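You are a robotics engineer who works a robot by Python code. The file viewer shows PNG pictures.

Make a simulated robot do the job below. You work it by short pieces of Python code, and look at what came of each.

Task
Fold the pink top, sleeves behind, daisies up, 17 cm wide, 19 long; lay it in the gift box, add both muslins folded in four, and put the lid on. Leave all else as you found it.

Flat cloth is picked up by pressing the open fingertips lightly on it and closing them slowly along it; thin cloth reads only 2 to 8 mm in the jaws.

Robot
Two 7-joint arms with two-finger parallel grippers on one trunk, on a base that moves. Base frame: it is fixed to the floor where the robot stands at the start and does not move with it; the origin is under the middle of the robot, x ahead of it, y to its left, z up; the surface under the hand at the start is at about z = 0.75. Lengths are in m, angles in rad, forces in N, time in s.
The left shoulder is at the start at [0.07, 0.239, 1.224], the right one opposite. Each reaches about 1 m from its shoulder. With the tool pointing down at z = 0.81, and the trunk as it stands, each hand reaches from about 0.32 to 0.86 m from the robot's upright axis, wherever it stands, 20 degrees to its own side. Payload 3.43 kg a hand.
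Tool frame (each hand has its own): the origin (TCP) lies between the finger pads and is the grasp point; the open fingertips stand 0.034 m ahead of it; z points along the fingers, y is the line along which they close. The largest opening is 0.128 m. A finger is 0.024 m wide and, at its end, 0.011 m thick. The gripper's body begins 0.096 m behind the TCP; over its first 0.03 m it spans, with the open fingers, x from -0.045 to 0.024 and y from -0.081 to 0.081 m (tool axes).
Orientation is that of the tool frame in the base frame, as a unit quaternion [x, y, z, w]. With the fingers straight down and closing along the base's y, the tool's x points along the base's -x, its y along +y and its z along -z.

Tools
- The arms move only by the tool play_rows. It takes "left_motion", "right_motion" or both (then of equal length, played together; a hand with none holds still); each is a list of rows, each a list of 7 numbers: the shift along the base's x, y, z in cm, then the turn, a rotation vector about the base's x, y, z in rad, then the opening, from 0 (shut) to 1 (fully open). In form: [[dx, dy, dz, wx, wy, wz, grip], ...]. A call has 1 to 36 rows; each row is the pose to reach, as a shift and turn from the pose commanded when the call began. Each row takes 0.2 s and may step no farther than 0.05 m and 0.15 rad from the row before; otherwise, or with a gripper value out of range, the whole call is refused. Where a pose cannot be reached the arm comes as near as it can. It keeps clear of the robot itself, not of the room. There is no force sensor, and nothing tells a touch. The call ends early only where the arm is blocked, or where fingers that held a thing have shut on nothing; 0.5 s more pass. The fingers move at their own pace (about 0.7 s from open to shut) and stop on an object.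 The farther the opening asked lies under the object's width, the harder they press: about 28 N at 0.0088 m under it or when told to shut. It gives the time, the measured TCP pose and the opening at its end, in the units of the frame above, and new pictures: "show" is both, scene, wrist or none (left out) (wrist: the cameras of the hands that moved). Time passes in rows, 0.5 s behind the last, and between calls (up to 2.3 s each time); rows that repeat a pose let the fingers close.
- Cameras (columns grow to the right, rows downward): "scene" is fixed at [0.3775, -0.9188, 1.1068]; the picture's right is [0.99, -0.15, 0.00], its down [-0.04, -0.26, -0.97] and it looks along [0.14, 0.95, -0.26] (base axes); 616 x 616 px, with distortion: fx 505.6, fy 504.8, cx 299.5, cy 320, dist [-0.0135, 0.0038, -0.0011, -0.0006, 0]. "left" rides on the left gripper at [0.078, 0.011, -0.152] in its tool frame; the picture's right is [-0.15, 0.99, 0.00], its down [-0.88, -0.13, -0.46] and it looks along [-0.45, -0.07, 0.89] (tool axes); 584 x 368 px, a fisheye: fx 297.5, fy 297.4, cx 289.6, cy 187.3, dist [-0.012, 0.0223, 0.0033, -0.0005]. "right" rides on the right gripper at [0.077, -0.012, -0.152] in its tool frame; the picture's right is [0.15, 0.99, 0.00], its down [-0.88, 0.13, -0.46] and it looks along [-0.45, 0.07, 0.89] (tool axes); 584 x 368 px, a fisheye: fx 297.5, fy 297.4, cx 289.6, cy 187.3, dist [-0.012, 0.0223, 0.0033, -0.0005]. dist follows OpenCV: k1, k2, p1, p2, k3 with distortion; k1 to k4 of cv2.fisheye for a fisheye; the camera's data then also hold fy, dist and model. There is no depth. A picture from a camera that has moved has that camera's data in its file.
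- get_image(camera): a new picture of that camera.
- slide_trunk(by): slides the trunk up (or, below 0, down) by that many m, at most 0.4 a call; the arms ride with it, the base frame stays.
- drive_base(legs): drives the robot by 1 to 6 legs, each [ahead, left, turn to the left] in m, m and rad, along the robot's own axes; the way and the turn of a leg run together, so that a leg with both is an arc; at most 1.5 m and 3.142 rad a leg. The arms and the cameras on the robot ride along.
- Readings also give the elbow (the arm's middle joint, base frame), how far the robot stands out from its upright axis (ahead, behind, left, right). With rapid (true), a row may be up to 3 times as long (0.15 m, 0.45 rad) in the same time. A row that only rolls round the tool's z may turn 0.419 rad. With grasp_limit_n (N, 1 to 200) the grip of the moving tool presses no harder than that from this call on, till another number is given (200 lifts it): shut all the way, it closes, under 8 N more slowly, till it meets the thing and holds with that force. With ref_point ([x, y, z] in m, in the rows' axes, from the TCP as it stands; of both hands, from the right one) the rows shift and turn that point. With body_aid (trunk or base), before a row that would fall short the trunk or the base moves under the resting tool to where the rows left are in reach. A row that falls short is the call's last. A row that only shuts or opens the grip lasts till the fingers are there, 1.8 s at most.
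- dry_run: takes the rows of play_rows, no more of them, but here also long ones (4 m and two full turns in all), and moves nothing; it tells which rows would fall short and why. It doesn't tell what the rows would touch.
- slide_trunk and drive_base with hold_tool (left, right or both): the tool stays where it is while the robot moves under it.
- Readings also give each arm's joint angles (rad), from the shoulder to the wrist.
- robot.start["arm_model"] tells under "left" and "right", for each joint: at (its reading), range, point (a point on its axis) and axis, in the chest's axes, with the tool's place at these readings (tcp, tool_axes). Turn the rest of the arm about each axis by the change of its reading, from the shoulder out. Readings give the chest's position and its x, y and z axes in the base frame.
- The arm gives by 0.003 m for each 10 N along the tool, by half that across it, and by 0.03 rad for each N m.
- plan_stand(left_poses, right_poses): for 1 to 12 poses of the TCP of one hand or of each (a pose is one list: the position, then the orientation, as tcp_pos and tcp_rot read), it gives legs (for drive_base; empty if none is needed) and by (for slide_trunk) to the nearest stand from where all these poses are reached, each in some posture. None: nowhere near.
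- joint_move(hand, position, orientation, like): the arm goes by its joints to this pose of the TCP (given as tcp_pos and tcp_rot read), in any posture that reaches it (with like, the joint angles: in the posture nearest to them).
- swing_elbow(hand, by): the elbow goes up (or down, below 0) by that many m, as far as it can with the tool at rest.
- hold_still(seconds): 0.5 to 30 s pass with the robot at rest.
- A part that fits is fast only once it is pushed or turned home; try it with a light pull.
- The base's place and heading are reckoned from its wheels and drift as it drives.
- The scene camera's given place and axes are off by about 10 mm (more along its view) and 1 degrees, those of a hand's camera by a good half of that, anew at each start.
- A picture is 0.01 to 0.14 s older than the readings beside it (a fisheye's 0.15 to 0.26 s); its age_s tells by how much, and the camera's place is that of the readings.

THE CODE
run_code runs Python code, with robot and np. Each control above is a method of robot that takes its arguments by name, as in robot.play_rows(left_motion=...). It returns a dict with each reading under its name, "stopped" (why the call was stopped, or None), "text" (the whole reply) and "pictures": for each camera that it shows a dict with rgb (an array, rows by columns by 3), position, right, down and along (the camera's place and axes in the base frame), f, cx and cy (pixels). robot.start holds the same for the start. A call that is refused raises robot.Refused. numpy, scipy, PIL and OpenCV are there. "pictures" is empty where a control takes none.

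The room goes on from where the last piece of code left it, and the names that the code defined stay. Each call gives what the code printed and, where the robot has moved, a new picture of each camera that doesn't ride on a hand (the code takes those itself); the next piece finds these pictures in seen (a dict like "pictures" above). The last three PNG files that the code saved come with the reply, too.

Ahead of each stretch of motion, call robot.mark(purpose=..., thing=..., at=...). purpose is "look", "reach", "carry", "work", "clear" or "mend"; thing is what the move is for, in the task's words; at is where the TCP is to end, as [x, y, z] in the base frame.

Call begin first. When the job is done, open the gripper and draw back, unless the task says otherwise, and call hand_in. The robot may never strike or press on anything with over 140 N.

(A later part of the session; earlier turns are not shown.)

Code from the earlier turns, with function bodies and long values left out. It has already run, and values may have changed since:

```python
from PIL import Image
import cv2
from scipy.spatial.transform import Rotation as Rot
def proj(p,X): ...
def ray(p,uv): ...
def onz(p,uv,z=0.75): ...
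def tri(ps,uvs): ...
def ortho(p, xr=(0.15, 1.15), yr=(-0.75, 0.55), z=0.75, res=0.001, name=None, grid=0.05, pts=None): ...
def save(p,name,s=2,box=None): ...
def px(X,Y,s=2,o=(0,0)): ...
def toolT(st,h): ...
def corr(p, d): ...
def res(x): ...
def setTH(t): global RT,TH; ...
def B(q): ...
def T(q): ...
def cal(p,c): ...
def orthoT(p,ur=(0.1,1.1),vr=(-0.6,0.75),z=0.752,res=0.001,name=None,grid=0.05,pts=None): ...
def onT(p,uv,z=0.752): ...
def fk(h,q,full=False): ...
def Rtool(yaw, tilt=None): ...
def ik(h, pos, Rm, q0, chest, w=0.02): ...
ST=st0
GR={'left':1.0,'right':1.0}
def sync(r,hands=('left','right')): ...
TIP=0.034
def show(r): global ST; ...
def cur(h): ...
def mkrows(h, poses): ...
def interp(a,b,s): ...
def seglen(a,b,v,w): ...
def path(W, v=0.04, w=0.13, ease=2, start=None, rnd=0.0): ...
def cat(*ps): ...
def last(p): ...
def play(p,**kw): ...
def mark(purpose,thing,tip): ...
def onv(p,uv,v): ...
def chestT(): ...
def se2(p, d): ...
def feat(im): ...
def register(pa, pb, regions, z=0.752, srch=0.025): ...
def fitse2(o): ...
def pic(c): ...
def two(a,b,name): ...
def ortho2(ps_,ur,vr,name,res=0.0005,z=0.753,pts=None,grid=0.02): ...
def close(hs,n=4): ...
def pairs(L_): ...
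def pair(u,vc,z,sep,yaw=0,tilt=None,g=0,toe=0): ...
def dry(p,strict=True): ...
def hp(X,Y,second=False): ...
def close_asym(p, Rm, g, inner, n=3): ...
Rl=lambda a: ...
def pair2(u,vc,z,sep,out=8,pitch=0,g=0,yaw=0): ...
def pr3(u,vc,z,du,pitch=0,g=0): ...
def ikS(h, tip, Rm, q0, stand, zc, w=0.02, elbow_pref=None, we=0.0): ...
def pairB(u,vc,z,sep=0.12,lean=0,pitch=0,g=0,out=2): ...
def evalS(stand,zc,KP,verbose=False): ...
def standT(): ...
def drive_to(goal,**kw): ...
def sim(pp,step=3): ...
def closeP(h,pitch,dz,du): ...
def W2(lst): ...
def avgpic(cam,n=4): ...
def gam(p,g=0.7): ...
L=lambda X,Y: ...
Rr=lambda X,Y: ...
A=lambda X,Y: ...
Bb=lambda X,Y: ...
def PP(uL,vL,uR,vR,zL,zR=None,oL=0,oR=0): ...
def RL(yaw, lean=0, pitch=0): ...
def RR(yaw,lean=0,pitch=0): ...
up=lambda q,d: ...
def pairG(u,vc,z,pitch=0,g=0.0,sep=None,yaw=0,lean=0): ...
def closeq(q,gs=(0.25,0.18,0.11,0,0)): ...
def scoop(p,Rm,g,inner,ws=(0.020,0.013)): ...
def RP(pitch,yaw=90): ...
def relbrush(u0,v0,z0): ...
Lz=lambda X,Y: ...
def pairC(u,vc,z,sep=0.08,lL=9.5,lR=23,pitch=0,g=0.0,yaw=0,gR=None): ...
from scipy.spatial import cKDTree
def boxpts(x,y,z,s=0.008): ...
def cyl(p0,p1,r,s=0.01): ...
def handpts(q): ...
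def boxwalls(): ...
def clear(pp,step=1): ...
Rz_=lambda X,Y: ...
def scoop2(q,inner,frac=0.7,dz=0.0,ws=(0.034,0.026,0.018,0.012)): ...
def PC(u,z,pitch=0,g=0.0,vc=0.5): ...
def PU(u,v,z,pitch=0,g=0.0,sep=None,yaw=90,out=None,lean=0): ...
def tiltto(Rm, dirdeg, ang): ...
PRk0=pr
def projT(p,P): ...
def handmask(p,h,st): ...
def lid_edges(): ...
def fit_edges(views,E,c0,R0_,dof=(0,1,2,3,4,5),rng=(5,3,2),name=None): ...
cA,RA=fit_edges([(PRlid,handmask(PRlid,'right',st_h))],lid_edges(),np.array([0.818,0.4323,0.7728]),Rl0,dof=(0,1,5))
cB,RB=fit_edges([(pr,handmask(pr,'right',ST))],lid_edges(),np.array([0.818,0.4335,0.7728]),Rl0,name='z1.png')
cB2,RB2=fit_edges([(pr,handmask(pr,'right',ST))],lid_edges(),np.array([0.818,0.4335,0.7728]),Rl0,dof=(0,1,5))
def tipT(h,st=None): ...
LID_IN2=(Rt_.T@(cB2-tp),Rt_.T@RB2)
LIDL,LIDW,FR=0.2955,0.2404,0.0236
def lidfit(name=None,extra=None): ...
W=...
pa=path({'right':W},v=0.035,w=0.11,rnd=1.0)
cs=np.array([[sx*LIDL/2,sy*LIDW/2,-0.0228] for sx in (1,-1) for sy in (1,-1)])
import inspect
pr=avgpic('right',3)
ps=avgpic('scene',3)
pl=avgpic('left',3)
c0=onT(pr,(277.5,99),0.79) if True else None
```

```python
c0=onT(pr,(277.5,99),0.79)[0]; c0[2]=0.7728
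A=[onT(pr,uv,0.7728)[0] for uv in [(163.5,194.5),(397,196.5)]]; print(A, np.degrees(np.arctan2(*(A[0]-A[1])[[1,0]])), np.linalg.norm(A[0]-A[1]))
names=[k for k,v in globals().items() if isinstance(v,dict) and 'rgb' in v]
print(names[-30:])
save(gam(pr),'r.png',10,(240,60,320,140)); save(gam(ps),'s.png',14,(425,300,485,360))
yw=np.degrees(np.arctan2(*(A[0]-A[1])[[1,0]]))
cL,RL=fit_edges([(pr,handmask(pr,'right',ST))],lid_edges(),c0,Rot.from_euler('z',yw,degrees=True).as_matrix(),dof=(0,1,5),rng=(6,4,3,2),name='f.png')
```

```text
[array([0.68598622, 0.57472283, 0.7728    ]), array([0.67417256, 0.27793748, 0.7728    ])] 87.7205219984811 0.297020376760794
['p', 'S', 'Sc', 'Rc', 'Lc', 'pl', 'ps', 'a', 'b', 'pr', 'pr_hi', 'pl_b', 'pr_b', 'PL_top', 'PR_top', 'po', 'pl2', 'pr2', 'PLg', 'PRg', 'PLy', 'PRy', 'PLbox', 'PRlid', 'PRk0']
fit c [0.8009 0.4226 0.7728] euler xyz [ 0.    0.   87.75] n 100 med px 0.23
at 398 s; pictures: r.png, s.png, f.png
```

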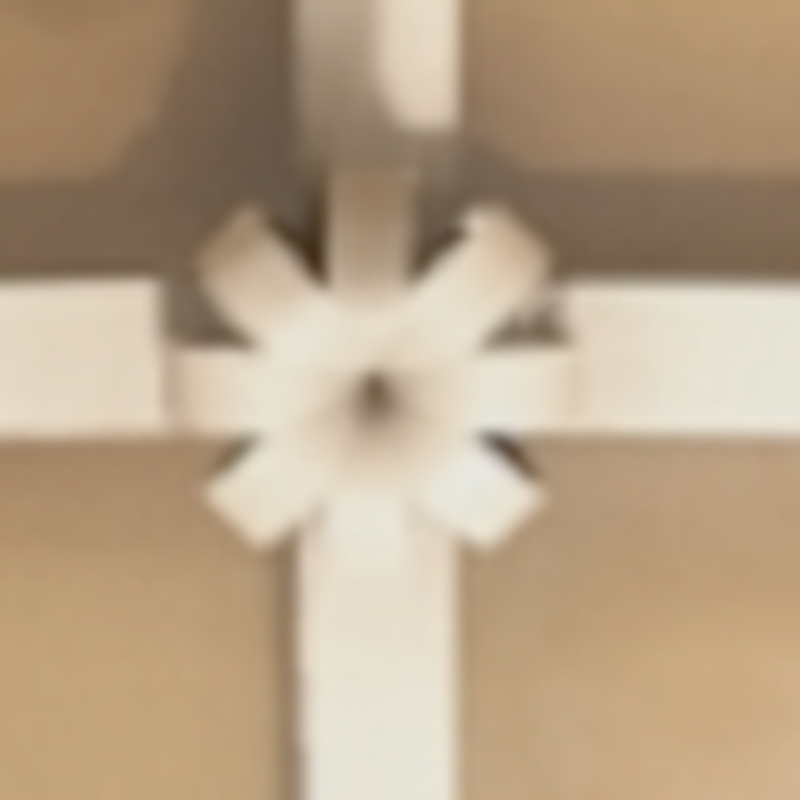

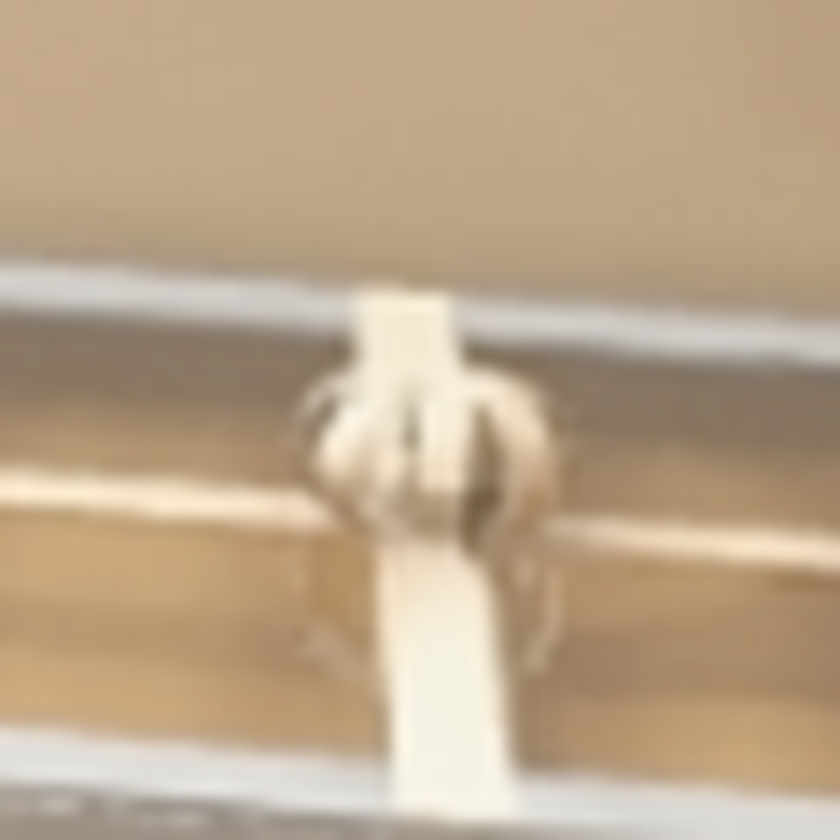

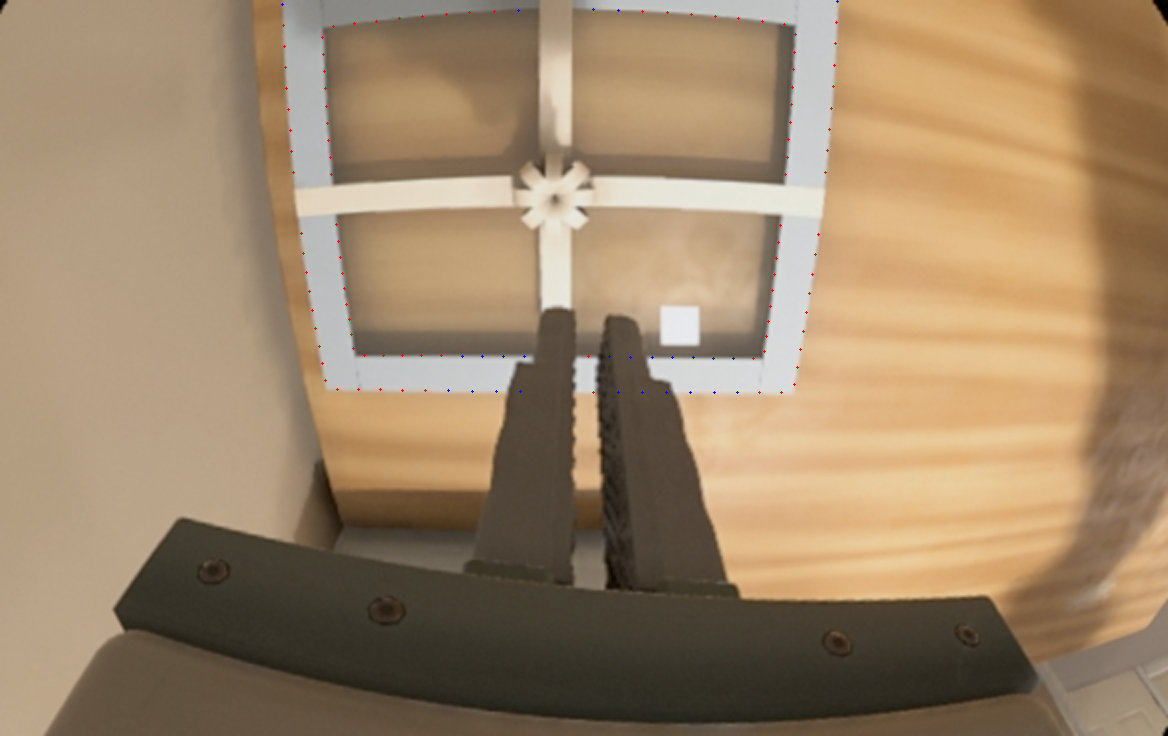

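```python
r=robot.get_image(camera='right'); print({k:v for k,v in r.items() if k not in ('pictures','text')}); print(r['text'])
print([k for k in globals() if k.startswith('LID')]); 
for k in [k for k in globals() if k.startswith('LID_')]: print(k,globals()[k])
ks=list(globals()); print(ks[-40:])
save(gam(PRk0),'r.png',2)
```

```text
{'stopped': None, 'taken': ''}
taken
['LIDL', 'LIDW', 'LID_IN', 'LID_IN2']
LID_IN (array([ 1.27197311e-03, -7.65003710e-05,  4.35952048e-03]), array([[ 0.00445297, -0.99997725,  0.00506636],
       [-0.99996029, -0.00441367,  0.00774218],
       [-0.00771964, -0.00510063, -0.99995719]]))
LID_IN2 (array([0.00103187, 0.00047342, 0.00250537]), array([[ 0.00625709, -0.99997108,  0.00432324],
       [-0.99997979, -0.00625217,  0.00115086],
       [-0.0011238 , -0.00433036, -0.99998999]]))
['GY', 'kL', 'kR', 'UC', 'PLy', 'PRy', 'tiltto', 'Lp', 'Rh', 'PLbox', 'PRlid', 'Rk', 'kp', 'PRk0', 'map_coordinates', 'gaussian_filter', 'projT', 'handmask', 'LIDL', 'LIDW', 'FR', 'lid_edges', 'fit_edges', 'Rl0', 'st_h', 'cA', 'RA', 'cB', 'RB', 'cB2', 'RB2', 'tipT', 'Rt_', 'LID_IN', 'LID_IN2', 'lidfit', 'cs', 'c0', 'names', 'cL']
at 398 s; pictures: r.png
```

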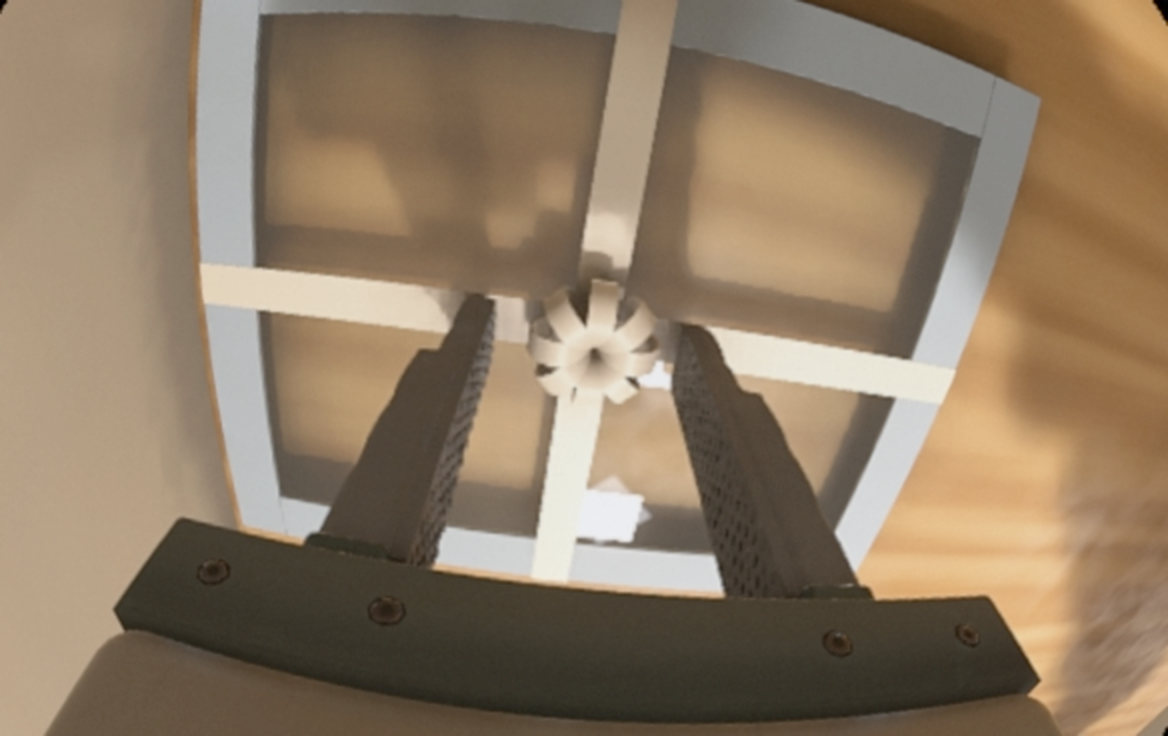

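```python
print('orig',cB2,Rot.from_matrix(RB2).as_euler('xyz',degrees=True))
GR['right']=0.1
Rk=Rtool(177.75)
pp=path({'right':[(np.array([0.8009,0.4226,0.825]),Rk,0.52),(np.array([0.8009,0.4226,0.7732]),Rk,0.52)]},v=0.03,ease=2,rnd=0.3)
print(len(pp['right'])); 
for q in pp['right']: print(q[0].round(4),round(q[2],2))
print(dry(pp))
```

```text
orig [0.81879867 0.43174425 0.7728    ] [ 0.          0.         88.62482849]
7
[0.7755 0.4093 0.8945] 0.15
[0.7816 0.4125 0.8777] 0.24
[0.7908 0.4173 0.8526] 0.37
[0.7995 0.4219 0.8273] 0.51
[0.8009 0.4226 0.8004] 0.52
[0.8009 0.4226 0.7823] 0.52
[0.8009 0.4226 0.7732] 0.52
dry 7 every row is in reach
None
at 398 s; pictures: scene
```

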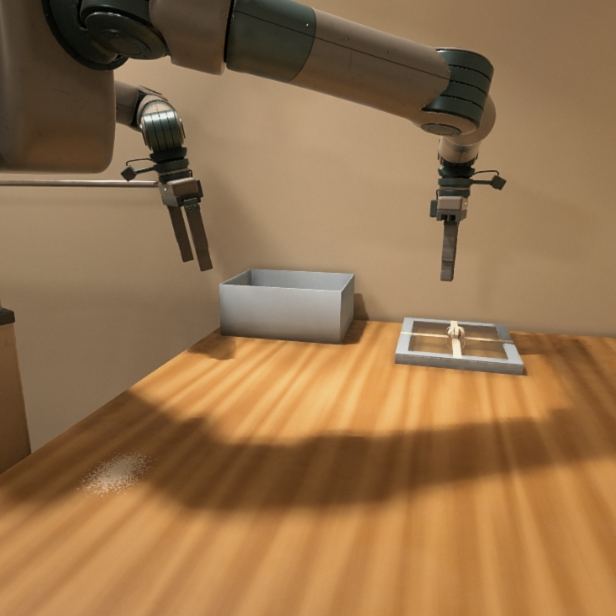

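```python
mark('mend','lid',[0.8009,0.4226,0.7732])
P_=[(q[0],q[1],g) for q,g in zip(pp['right'],[0.3,0.5,0.52,0.52,0.52,0.52,0.52])]
r=play({'right':P_},grasp_limit_n=200)
pr=avgpic('right',3)
c,R_=fit_edges([(pr,handmask(pr,'right',ST))],lid_edges(),cL,RL,dof=(0,1,5),rng=(6,3,2),name='f.png')
save(gam(pr),'r.png',6,(220,120,380,230))
```

```text
t 400.2 stopped None
  left tip [0.254  0.2701 0.9353] err mm [-1.   0.1  0.3] rot [-0.   0.  -0.2] w 0.126 q [ 1.5   0.17 -1.93  2.37  1.04 -1.42  1.8 ] elb [0.02 0.5  1.28]
  right tip [0.8009 0.4221 0.773 ] err mm [ 0.1 -0.6 -0.2] rot [ 0.2  0.2 -0.2] w 0.0666 q [ 1.11  0.65 -1.39  0.77  1.39 -1.23 -1.8 ] elb [0.68 0.12 1.16]
   right joints allow a turn about the tool's z of [4.887, -1.047]
fit c [0.8015 0.4206 0.7728] euler xyz [ 0.    0.   87.76] n 59 med px 0.18
at 400 s; pictures: scene, f.png, r.png
```

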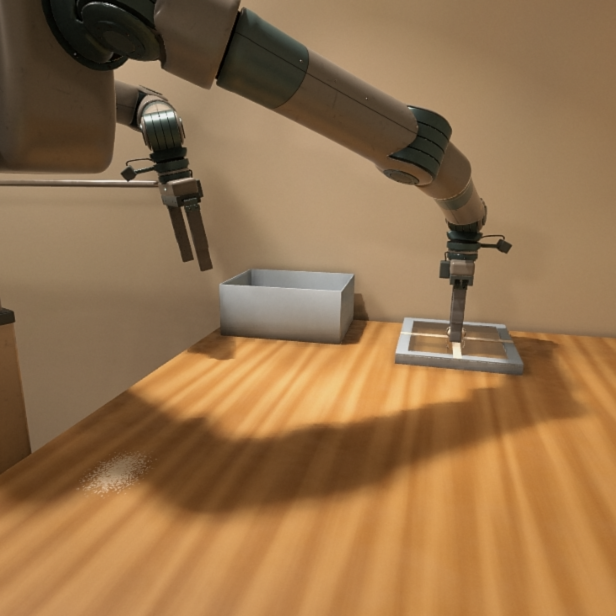

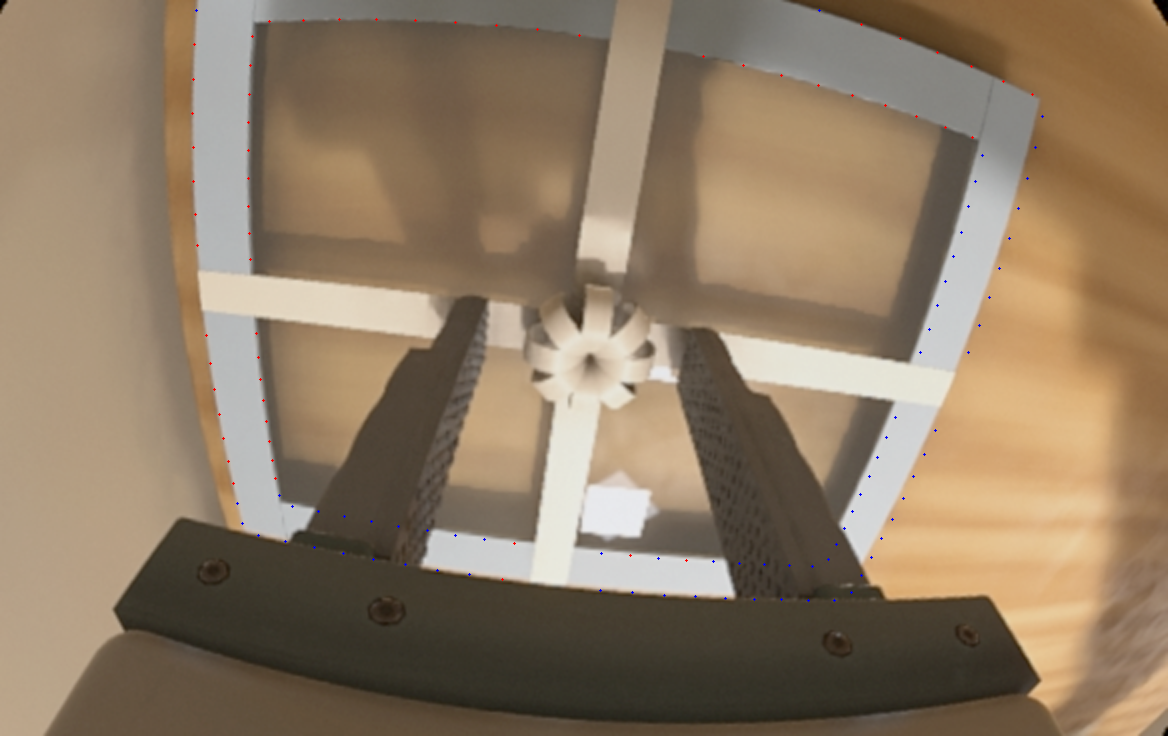

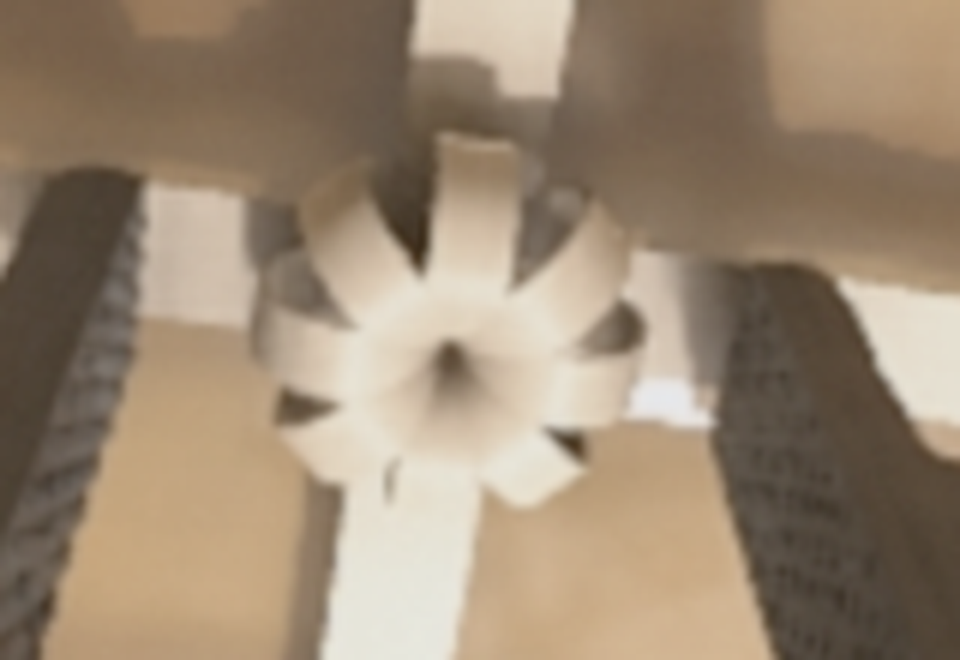

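```python
m_=handmask(pr,'right',ST)
c,R_=fit_edges([(pr,m_)],lid_edges(),cL+[0,0,-0.002],RL,rng=(6,4,3,2),name='f.png')
tp,Rt_=tipT('right'); print((Rt_.T@(c-tp)).round(4))
c2,R2=fit_edges([(PRk0,m_)],lid_edges(),cB,RB,rng=(6,4,3,2)); print(cA,cB,cB2)
PRk1=pr
```

```text
fit c [0.8018 0.4214 0.7707] euler xyz [ 8.000e-02 -3.600e-01  8.784e+01] n 86 med px 0.25
[0.0009 0.0007 0.0023]
fit c [0.8201 0.4312 0.7723] euler xyz [ 0.14 -0.36 88.76] n 88 med px 0.23
[0.81832812 0.43218244 0.7728    ] [0.81905647 0.43228754 0.77094627] [0.81879867 0.43174425 0.7728    ]
at 400 s; pictures: f.png
```

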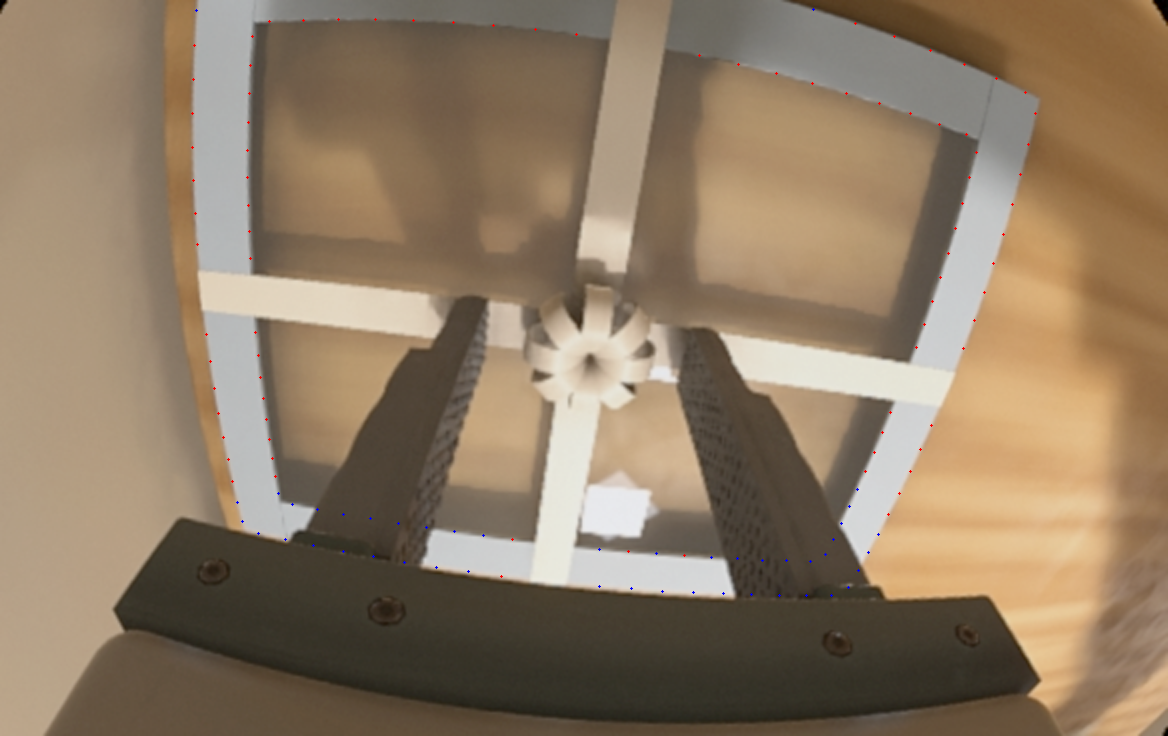

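```python
kp=np.array([0.8016,0.4220,0.7714])
mark('mend','lid',kp)
r=play({'right':[(kp,Rk,0.36),(kp,Rk,0.22),(kp,Rk,0.0)]})
pr=avgpic('right',3); m_=handmask(pr,'right',ST)
c,R_=fit_edges([(pr,m_)],lid_edges(),c,R_,rng=(6,4,3,2),name='f.png')
tp,Rt_=tipT('right'); print((Rt_.T@(c-tp)).round(4)); LID_IN2=(Rt_.T@(c-tp),Rt_.T@R_); PRk2=pr
save(gam(pr),'r.png',6,(220,120,380,230))
```

```text
t 401.3 stopped None
  left tip [0.254  0.2701 0.9352] err mm [-1.   0.1  0.2] rot [-0.   0.  -0.2] w 0.126 q [ 1.5   0.17 -1.93  2.37  1.04 -1.42  1.8 ] elb [0.02 0.5  1.28]
  right tip [0.801  0.4216 0.7725] err mm [-0.6 -0.4  1.1] rot [ 0.1  0.1 -0.3] w 0.0389 q [ 1.11  0.65 -1.39  0.77  1.39 -1.23 -1.81] elb [0.68 0.12 1.16]
   right joints allow a turn about the tool's z of [4.887, -1.047]
fit c [0.8016 0.4221 0.7719] euler xyz [ 3.000e-02 -2.300e-01  8.778e+01] n 93 med px 0.16
[ 0.0007 -0.0005  0.0006]
at 401 s; pictures: scene, f.png, r.png
```

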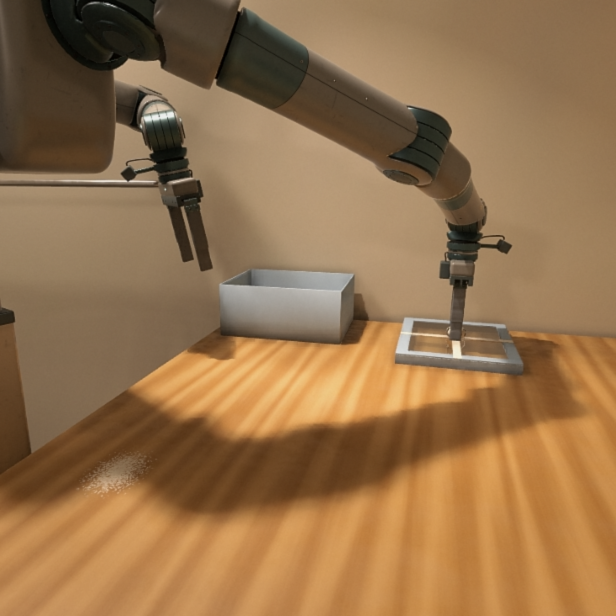

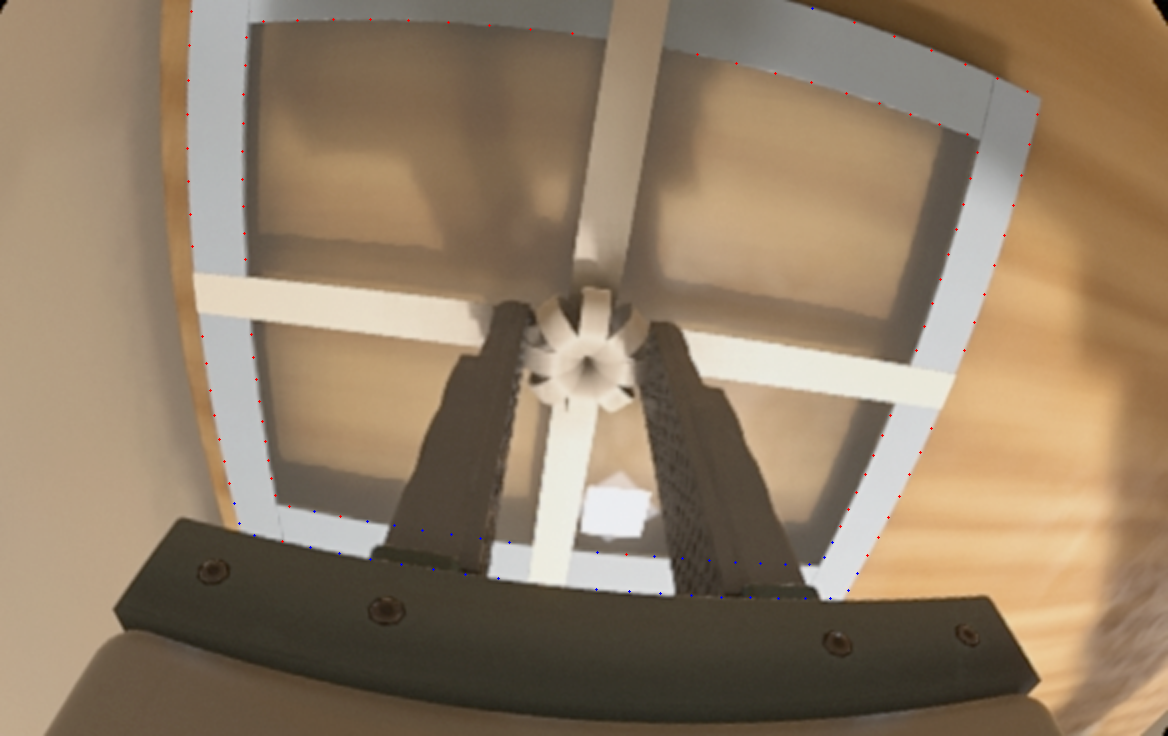

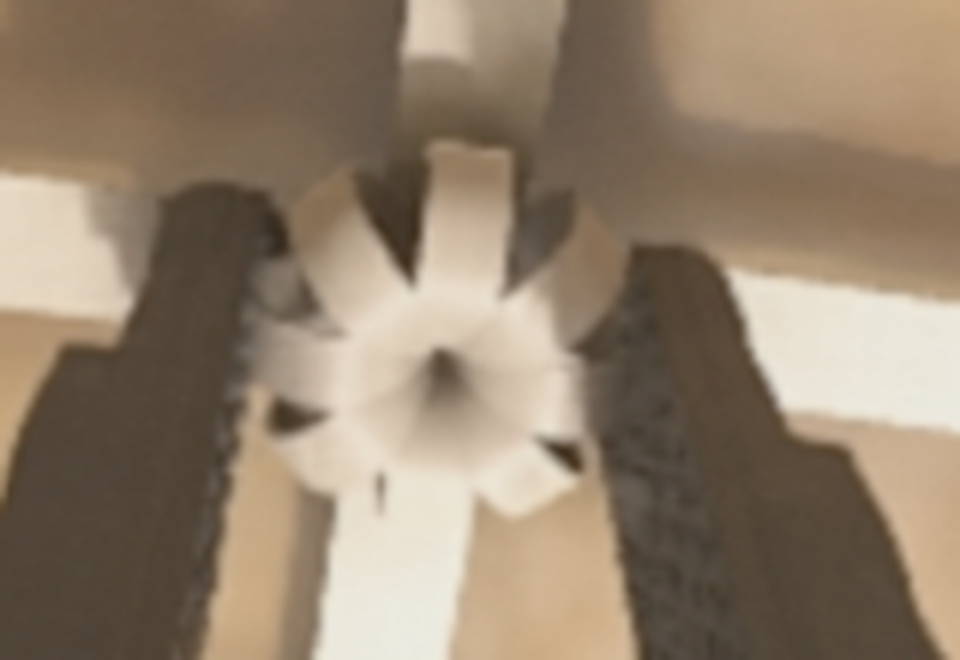

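```python
up=np.array([0.797,0.419,0.797])
mark('carry','lid',[0.404,0.4905,0.877])
pp=path({'right':[(up,Rk,0.0)]},v=0.012,ease=2); print(len(pp['right']))
r=play(pp)
for i in range(3):
    pr,c,R_=lidfit('f.png')
```

```text
5
t 402.7 stopped None
  left tip [0.254  0.2702 0.9353] err mm [-1.   0.2  0.3] rot [-0.   0.  -0.2] w 0.126 q [ 1.5   0.17 -1.92  2.37  1.04 -1.42  1.8 ] elb [0.02 0.5  1.28]
  right tip [0.7966 0.4186 0.7971] err mm [-0.4 -0.4  0.1] rot [-0.   0.1 -0. ] w 0.0389 q [ 1.14  0.7  -1.43  0.88  1.4  -1.26 -1.74] elb [0.7  0.11 1.18]
   right joints allow a turn about the tool's z of [4.712, -1.222]
fit c [0.7973 0.4187 0.7967] euler xyz [ 0.17 -0.32 87.95] n 93 med px 0.13
 in hand [ 0.0007 -0.0001  0.0004] [ 0.2  -0.16  0.05]
fit c [0.7973 0.4187 0.7967] euler xyz [ 0.17 -0.31 87.95] n 93 med px 0.14
 in hand [ 0.0007 -0.0001  0.0004] [ 0.19 -0.17  0.05]
fit c [0.7973 0.4186 0.7967] euler xyz [ 0.16 -0.34 87.95] n 93 med px 0.14
 in hand [ 0.0007 -0.0001  0.0004] [ 0.22 -0.15  0.05]
at 403 s; pictures: scene, f.png
```

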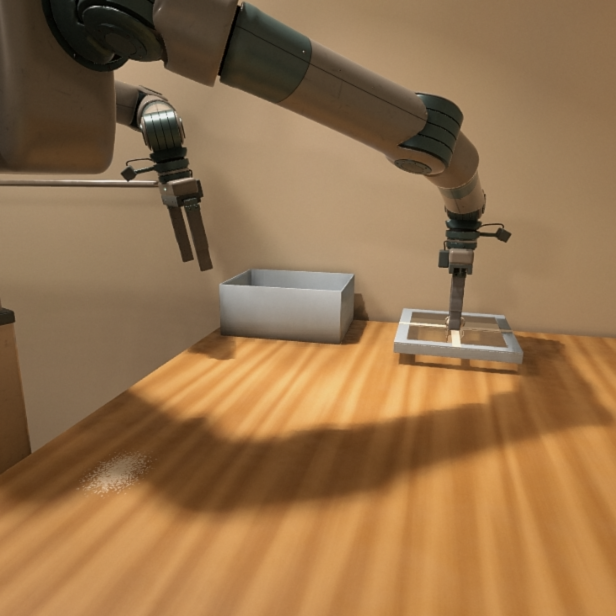

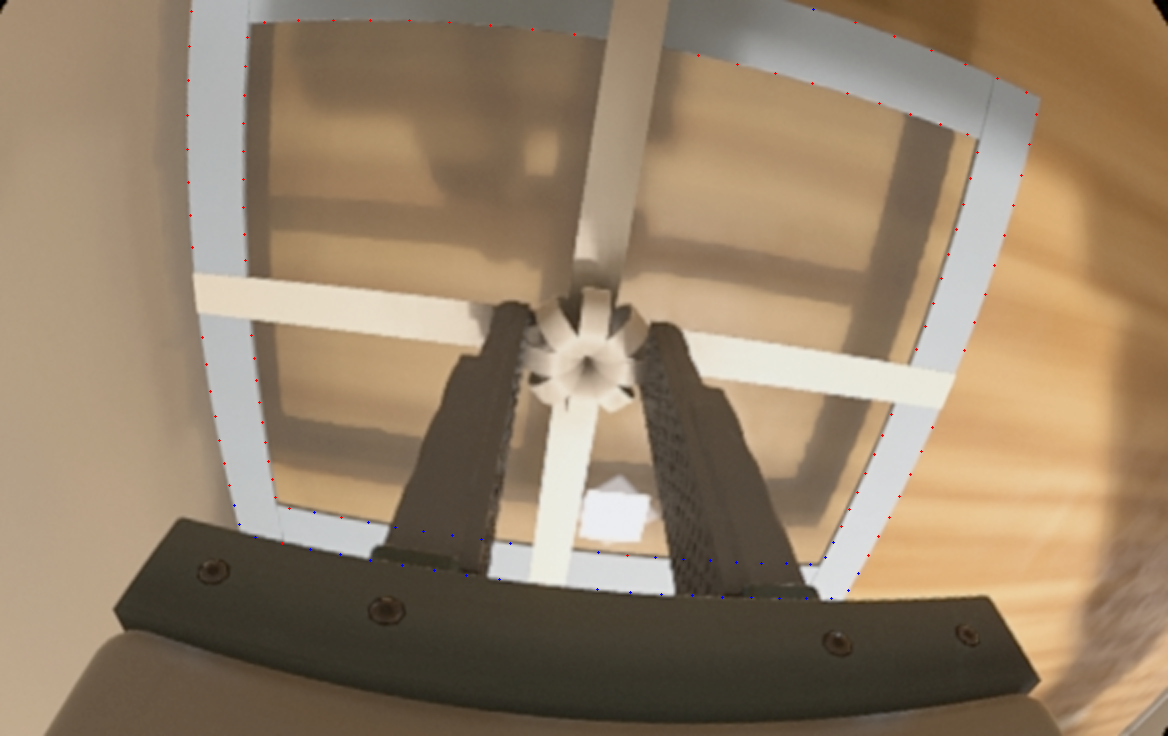

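```python
LID_IN2=(Rt_.T@(c-tipT('right')[0]),tipT('right')[1].T@R_); LID_IN2=(tipT('right')[1].T@(c-tipT('right')[0]),tipT('right')[1].T@R_)
W=[(np.array([0.778,0.408,0.845]),Rtool(155),0.),(np.array([0.742,0.405,0.915]),Rtool(128),0.),(np.array([0.60,0.425,0.928]),Rtool(101),0.),(np.array([0.48,0.465,0.925]),Rtool(90.5),0.),(np.array([0.404,0.4885,0.915]),Rtool(89.3),0.)]
pp=path({'right':W},v=0.032,w=0.10,ease=3,rnd=1.2); print(len(pp['right']))
def lidpts(q):
    a,b=LIDL/2,LIDW/2; t=np.linspace(-1,1,31)
    P=np.vstack([np.c_[t*a,np.full(31,s*b)] for s in (1,-1)]+[np.c_[np.full(31,s*a),t*b] for s in (1,-1)])
    P=np.vstack([np.c_[P,np.full(len(P),z)] for z in (0,-0.0228)])
    return (P@LID_IN2[1].T+LID_IN2[0])@q[1].T+q[0]
BW=cKDTree(boxwalls()); LH=cKDTree(handpts(cur('left')))
for q in pp['right']:
    P=lidpts(q); print(q[0].round(3),'maxv %.3f box %.3f left %.3f'%(P[:,1].max(),BW.query(P)[0].min(),LH.query(P)[0].min()))
clear(pp,2); dry(pp)
```

```text
23
[0.796 0.418 0.8  ] maxv 0.573 box 0.128 left 0.386
[0.793 0.417 0.806] maxv 0.577 box 0.123 left 0.376
[0.79  0.415 0.815] maxv 0.582 box 0.114 left 0.363
[0.785 0.412 0.827] maxv 0.588 box 0.100 left 0.346
[0.78  0.41  0.839] maxv 0.592 box 0.085 left 0.332
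[0.774 0.408 0.853] maxv 0.594 box 0.068 left 0.320
[0.767 0.407 0.867] maxv 0.596 box 0.048 left 0.311
[0.759 0.406 0.882] maxv 0.597 box 0.029 left 0.305
[0.751 0.406 0.897] maxv 0.595 box 0.018 left 0.303
[0.739 0.406 0.908] maxv 0.593 box 0.012 left 0.301
[0.718 0.409 0.916] maxv 0.590 box 0.019 left 0.295
[0.69  0.412 0.92 ] maxv 0.588 box 0.022 left 0.276
[0.66  0.417 0.923] maxv 0.584 box 0.025 left 0.249
[0.63  0.421 0.925] maxv 0.578 box 0.028 left 0.215
[0.6   0.427 0.927] maxv 0.573 box 0.029 left 0.177
[0.57  0.435 0.927] maxv 0.576 box 0.030 left 0.149
[0.54  0.445 0.926] maxv 0.579 box 0.029 left 0.129
[0.509 0.455 0.926] maxv 0.583 box 0.028 left 0.117
[0.479 0.465 0.924] maxv 0.586 box 0.026 left 0.112
[0.449 0.475 0.921] maxv 0.595 box 0.023 left 0.085
[0.427 0.482 0.918] maxv 0.601 box 0.021 left 0.069
[0.412 0.486 0.916] maxv 0.607 box 0.018 left 0.061
[0.404 0.488 0.915] maxv 0.609 box 0.018 left 0.057
hand-hand min 0.149 at 22 | max v L 0.568 R 0.540 | box L 0.088 R 0.053
dry 23 every row is in reach
at 403 s; pictures: scene
```

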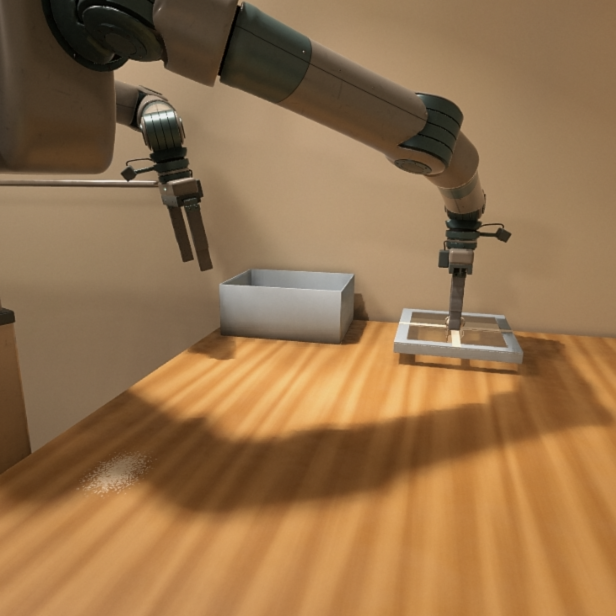

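```python
W=[(np.array([0.785,0.408,0.85]),Rtool(156),0.),(np.array([0.755,0.405,0.926]),Rtool(130),0.),(np.array([0.60,0.425,0.932]),Rtool(101),0.),(np.array([0.48,0.465,0.926]),Rtool(90.5),0.),(np.array([0.404,0.4885,0.912]),Rtool(89.3),0.)]
pp=path({'right':W},v=0.032,w=0.10,ease=3,rnd=1.2)
d=[BW.query(lidpts(q))[0].min() for q in pp['right']]; print(np.round(d,3), max(lidpts(q)[:,1].max() for q in pp['right']))
assert min(d[:-3])>0.02
mark('carry','lid',[0.404,0.4905,0.877])
r=play(pp)
pr,c,R_=lidfit('f.png'); pl=avgpic('left',3); ps=avgpic('scene',3)
save(gam(pl),'l.png',2); save(gam(ps),'s.png',5,(190,220,390,360))
```

```text
[0.129 0.124 0.116 0.104 0.09  0.073 0.054 0.037 0.029 0.026 0.03  0.031
 0.032 0.033 0.033 0.033 0.031 0.03  0.027 0.023 0.019 0.016 0.015] 0.6091821923160768
t 408.4 stopped None
  left tip [0.2535 0.2704 0.9352] err mm [-1.5  0.5  0.2] rot [-0.   0.  -0.1] w 0.126 q [ 1.5   0.16 -1.92  2.37  1.04 -1.42  1.8 ] elb [0.02 0.5  1.28]
  right tip [0.4037 0.4884 0.9124] err mm [-0.3  0.   0.4] rot [-0.2 -0.   0.2] w 0.0389 q [ 1.22  0.39 -1.39  1.57  1.24 -1.61  0.76] elb [0.61 0.22 1.18]
   right joints allow a turn about the tool's z of [2.443, -3.665]
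fit c [0.4036 0.487  0.9122] euler xyz [-0.02 -0.01 -0.39] n 89 med px 0.14
 in hand [0.0015 0.0002 0.0002] [-0.39 -0.09  0.1 ]
at 408 s; pictures: scene, f.png, l.png, s.png
```

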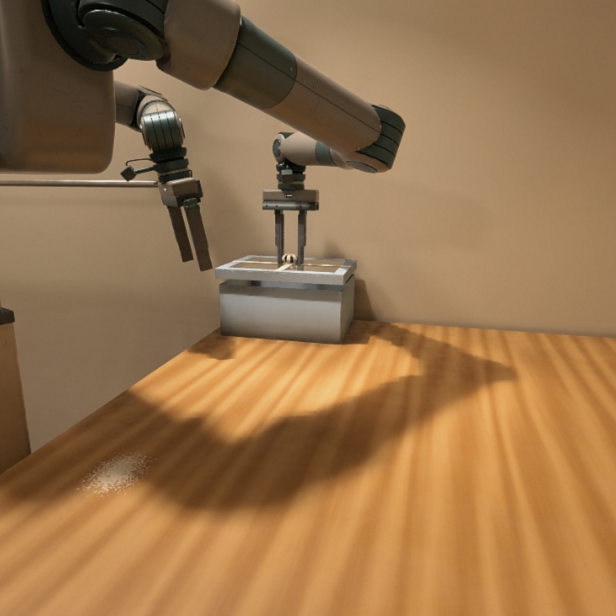

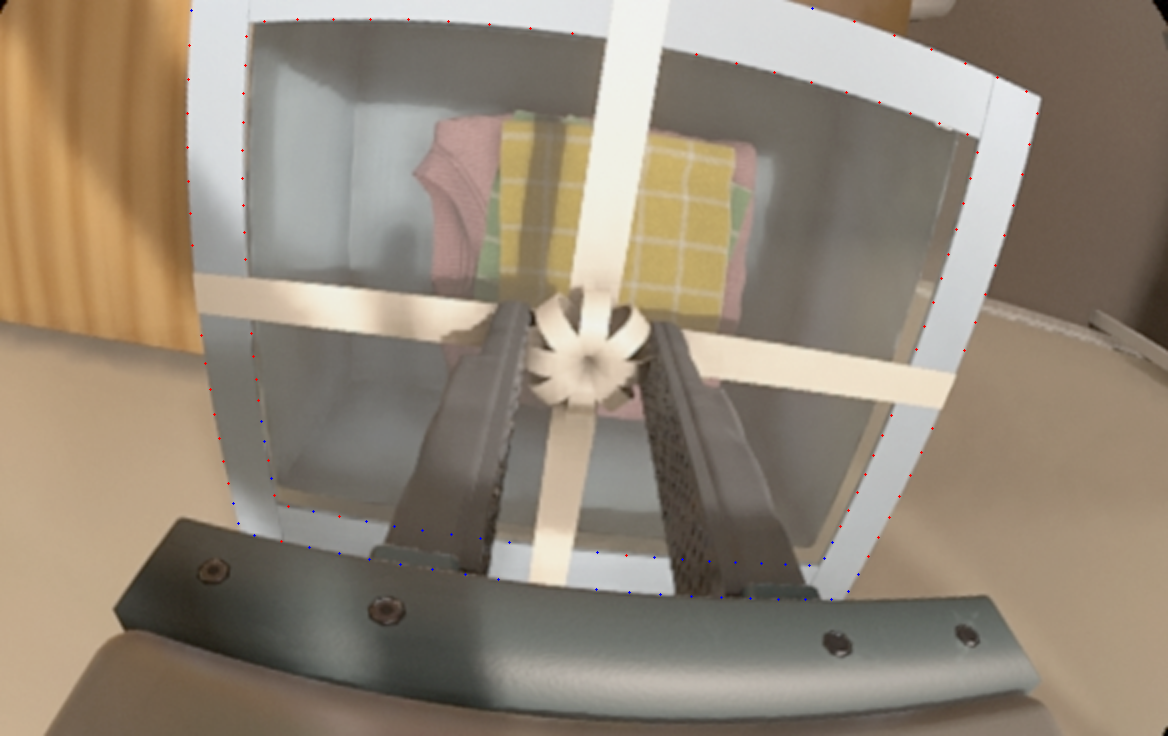

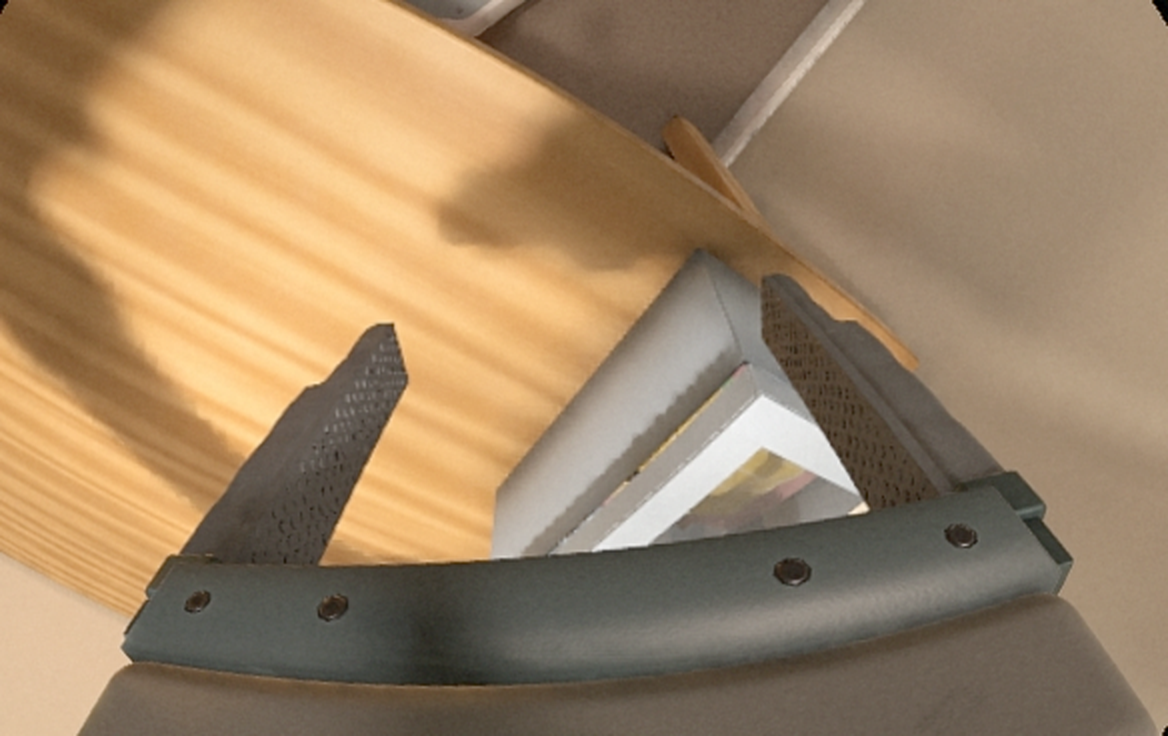

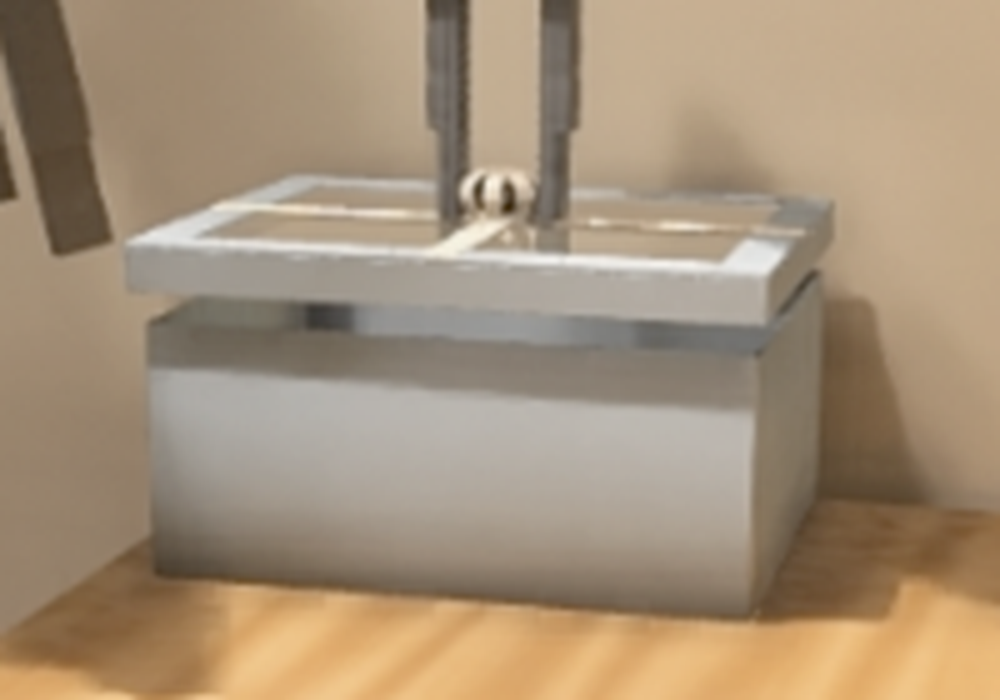

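```python
PRh,PLh,PSh=avgpic('right',6),avgpic('left',6),avgpic('scene',6); cH,RH=c.copy(),R_.copy()
BL,BWd=0.2865,0.2325
def rect(cc,Rm,L,Wd,z=0,n=40):
    t=np.linspace(-1,1,n); a,b=L/2,Wd/2
    P=np.vstack([np.c_[t*a,np.full(n,s*b)] for s in (1,-1)]+[np.c_[np.full(n,s*a),t*b] for s in (1,-1)])
    return np.c_[P,np.full(len(P),z)]@Rm.T+cc
def over(p,sets,name,s,box,g=True):
    im=(gam(p) if g else p)['rgb'][box[1]:box[3],box[0]:box[2]]; im=cv2.resize(im,None,fx=s,fy=s,interpolation=cv2.INTER_CUBIC)
    for P,col in sets:
        for a in projT(p,P):
            x,y=(a[0]-box[0]+0.5)*s-0.5,(a[1]-box[1]+0.5)*s-0.5
            if abs(x)<5000 and abs(y)<5000: cv2.circle(im,(int(round(x)),int(round(y))),1,col,-1)
    Image.fromarray(im).save(name)
cBx=np.array([0.4037,0.490,0.8735]); RBx=Rot.from_euler('z',-0.5,degrees=True).as_matrix()
sets=[(rect(cBx,RBx,BL,BWd),(255,0,0)),(rect(cBx,RBx,BL,BWd,-0.1235),(255,0,255)),(rect(cH,RH,LIDL,LIDW),(0,160,0)),(rect(cH,RH,LIDL,LIDW,-0.0228),(0,0,255))]
over(PRh,sets[:2],'r.png',3,(90,0,530,300)); over(PLh,sets,'l.png',5,(240,110,440,290))
ortho=orthoT(PRh,(0.23,0.58),(0.35,0.64),0.8735,0.0004,'o.png')
```

```text
at 408 s; pictures: r.png, l.png, o.png
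```

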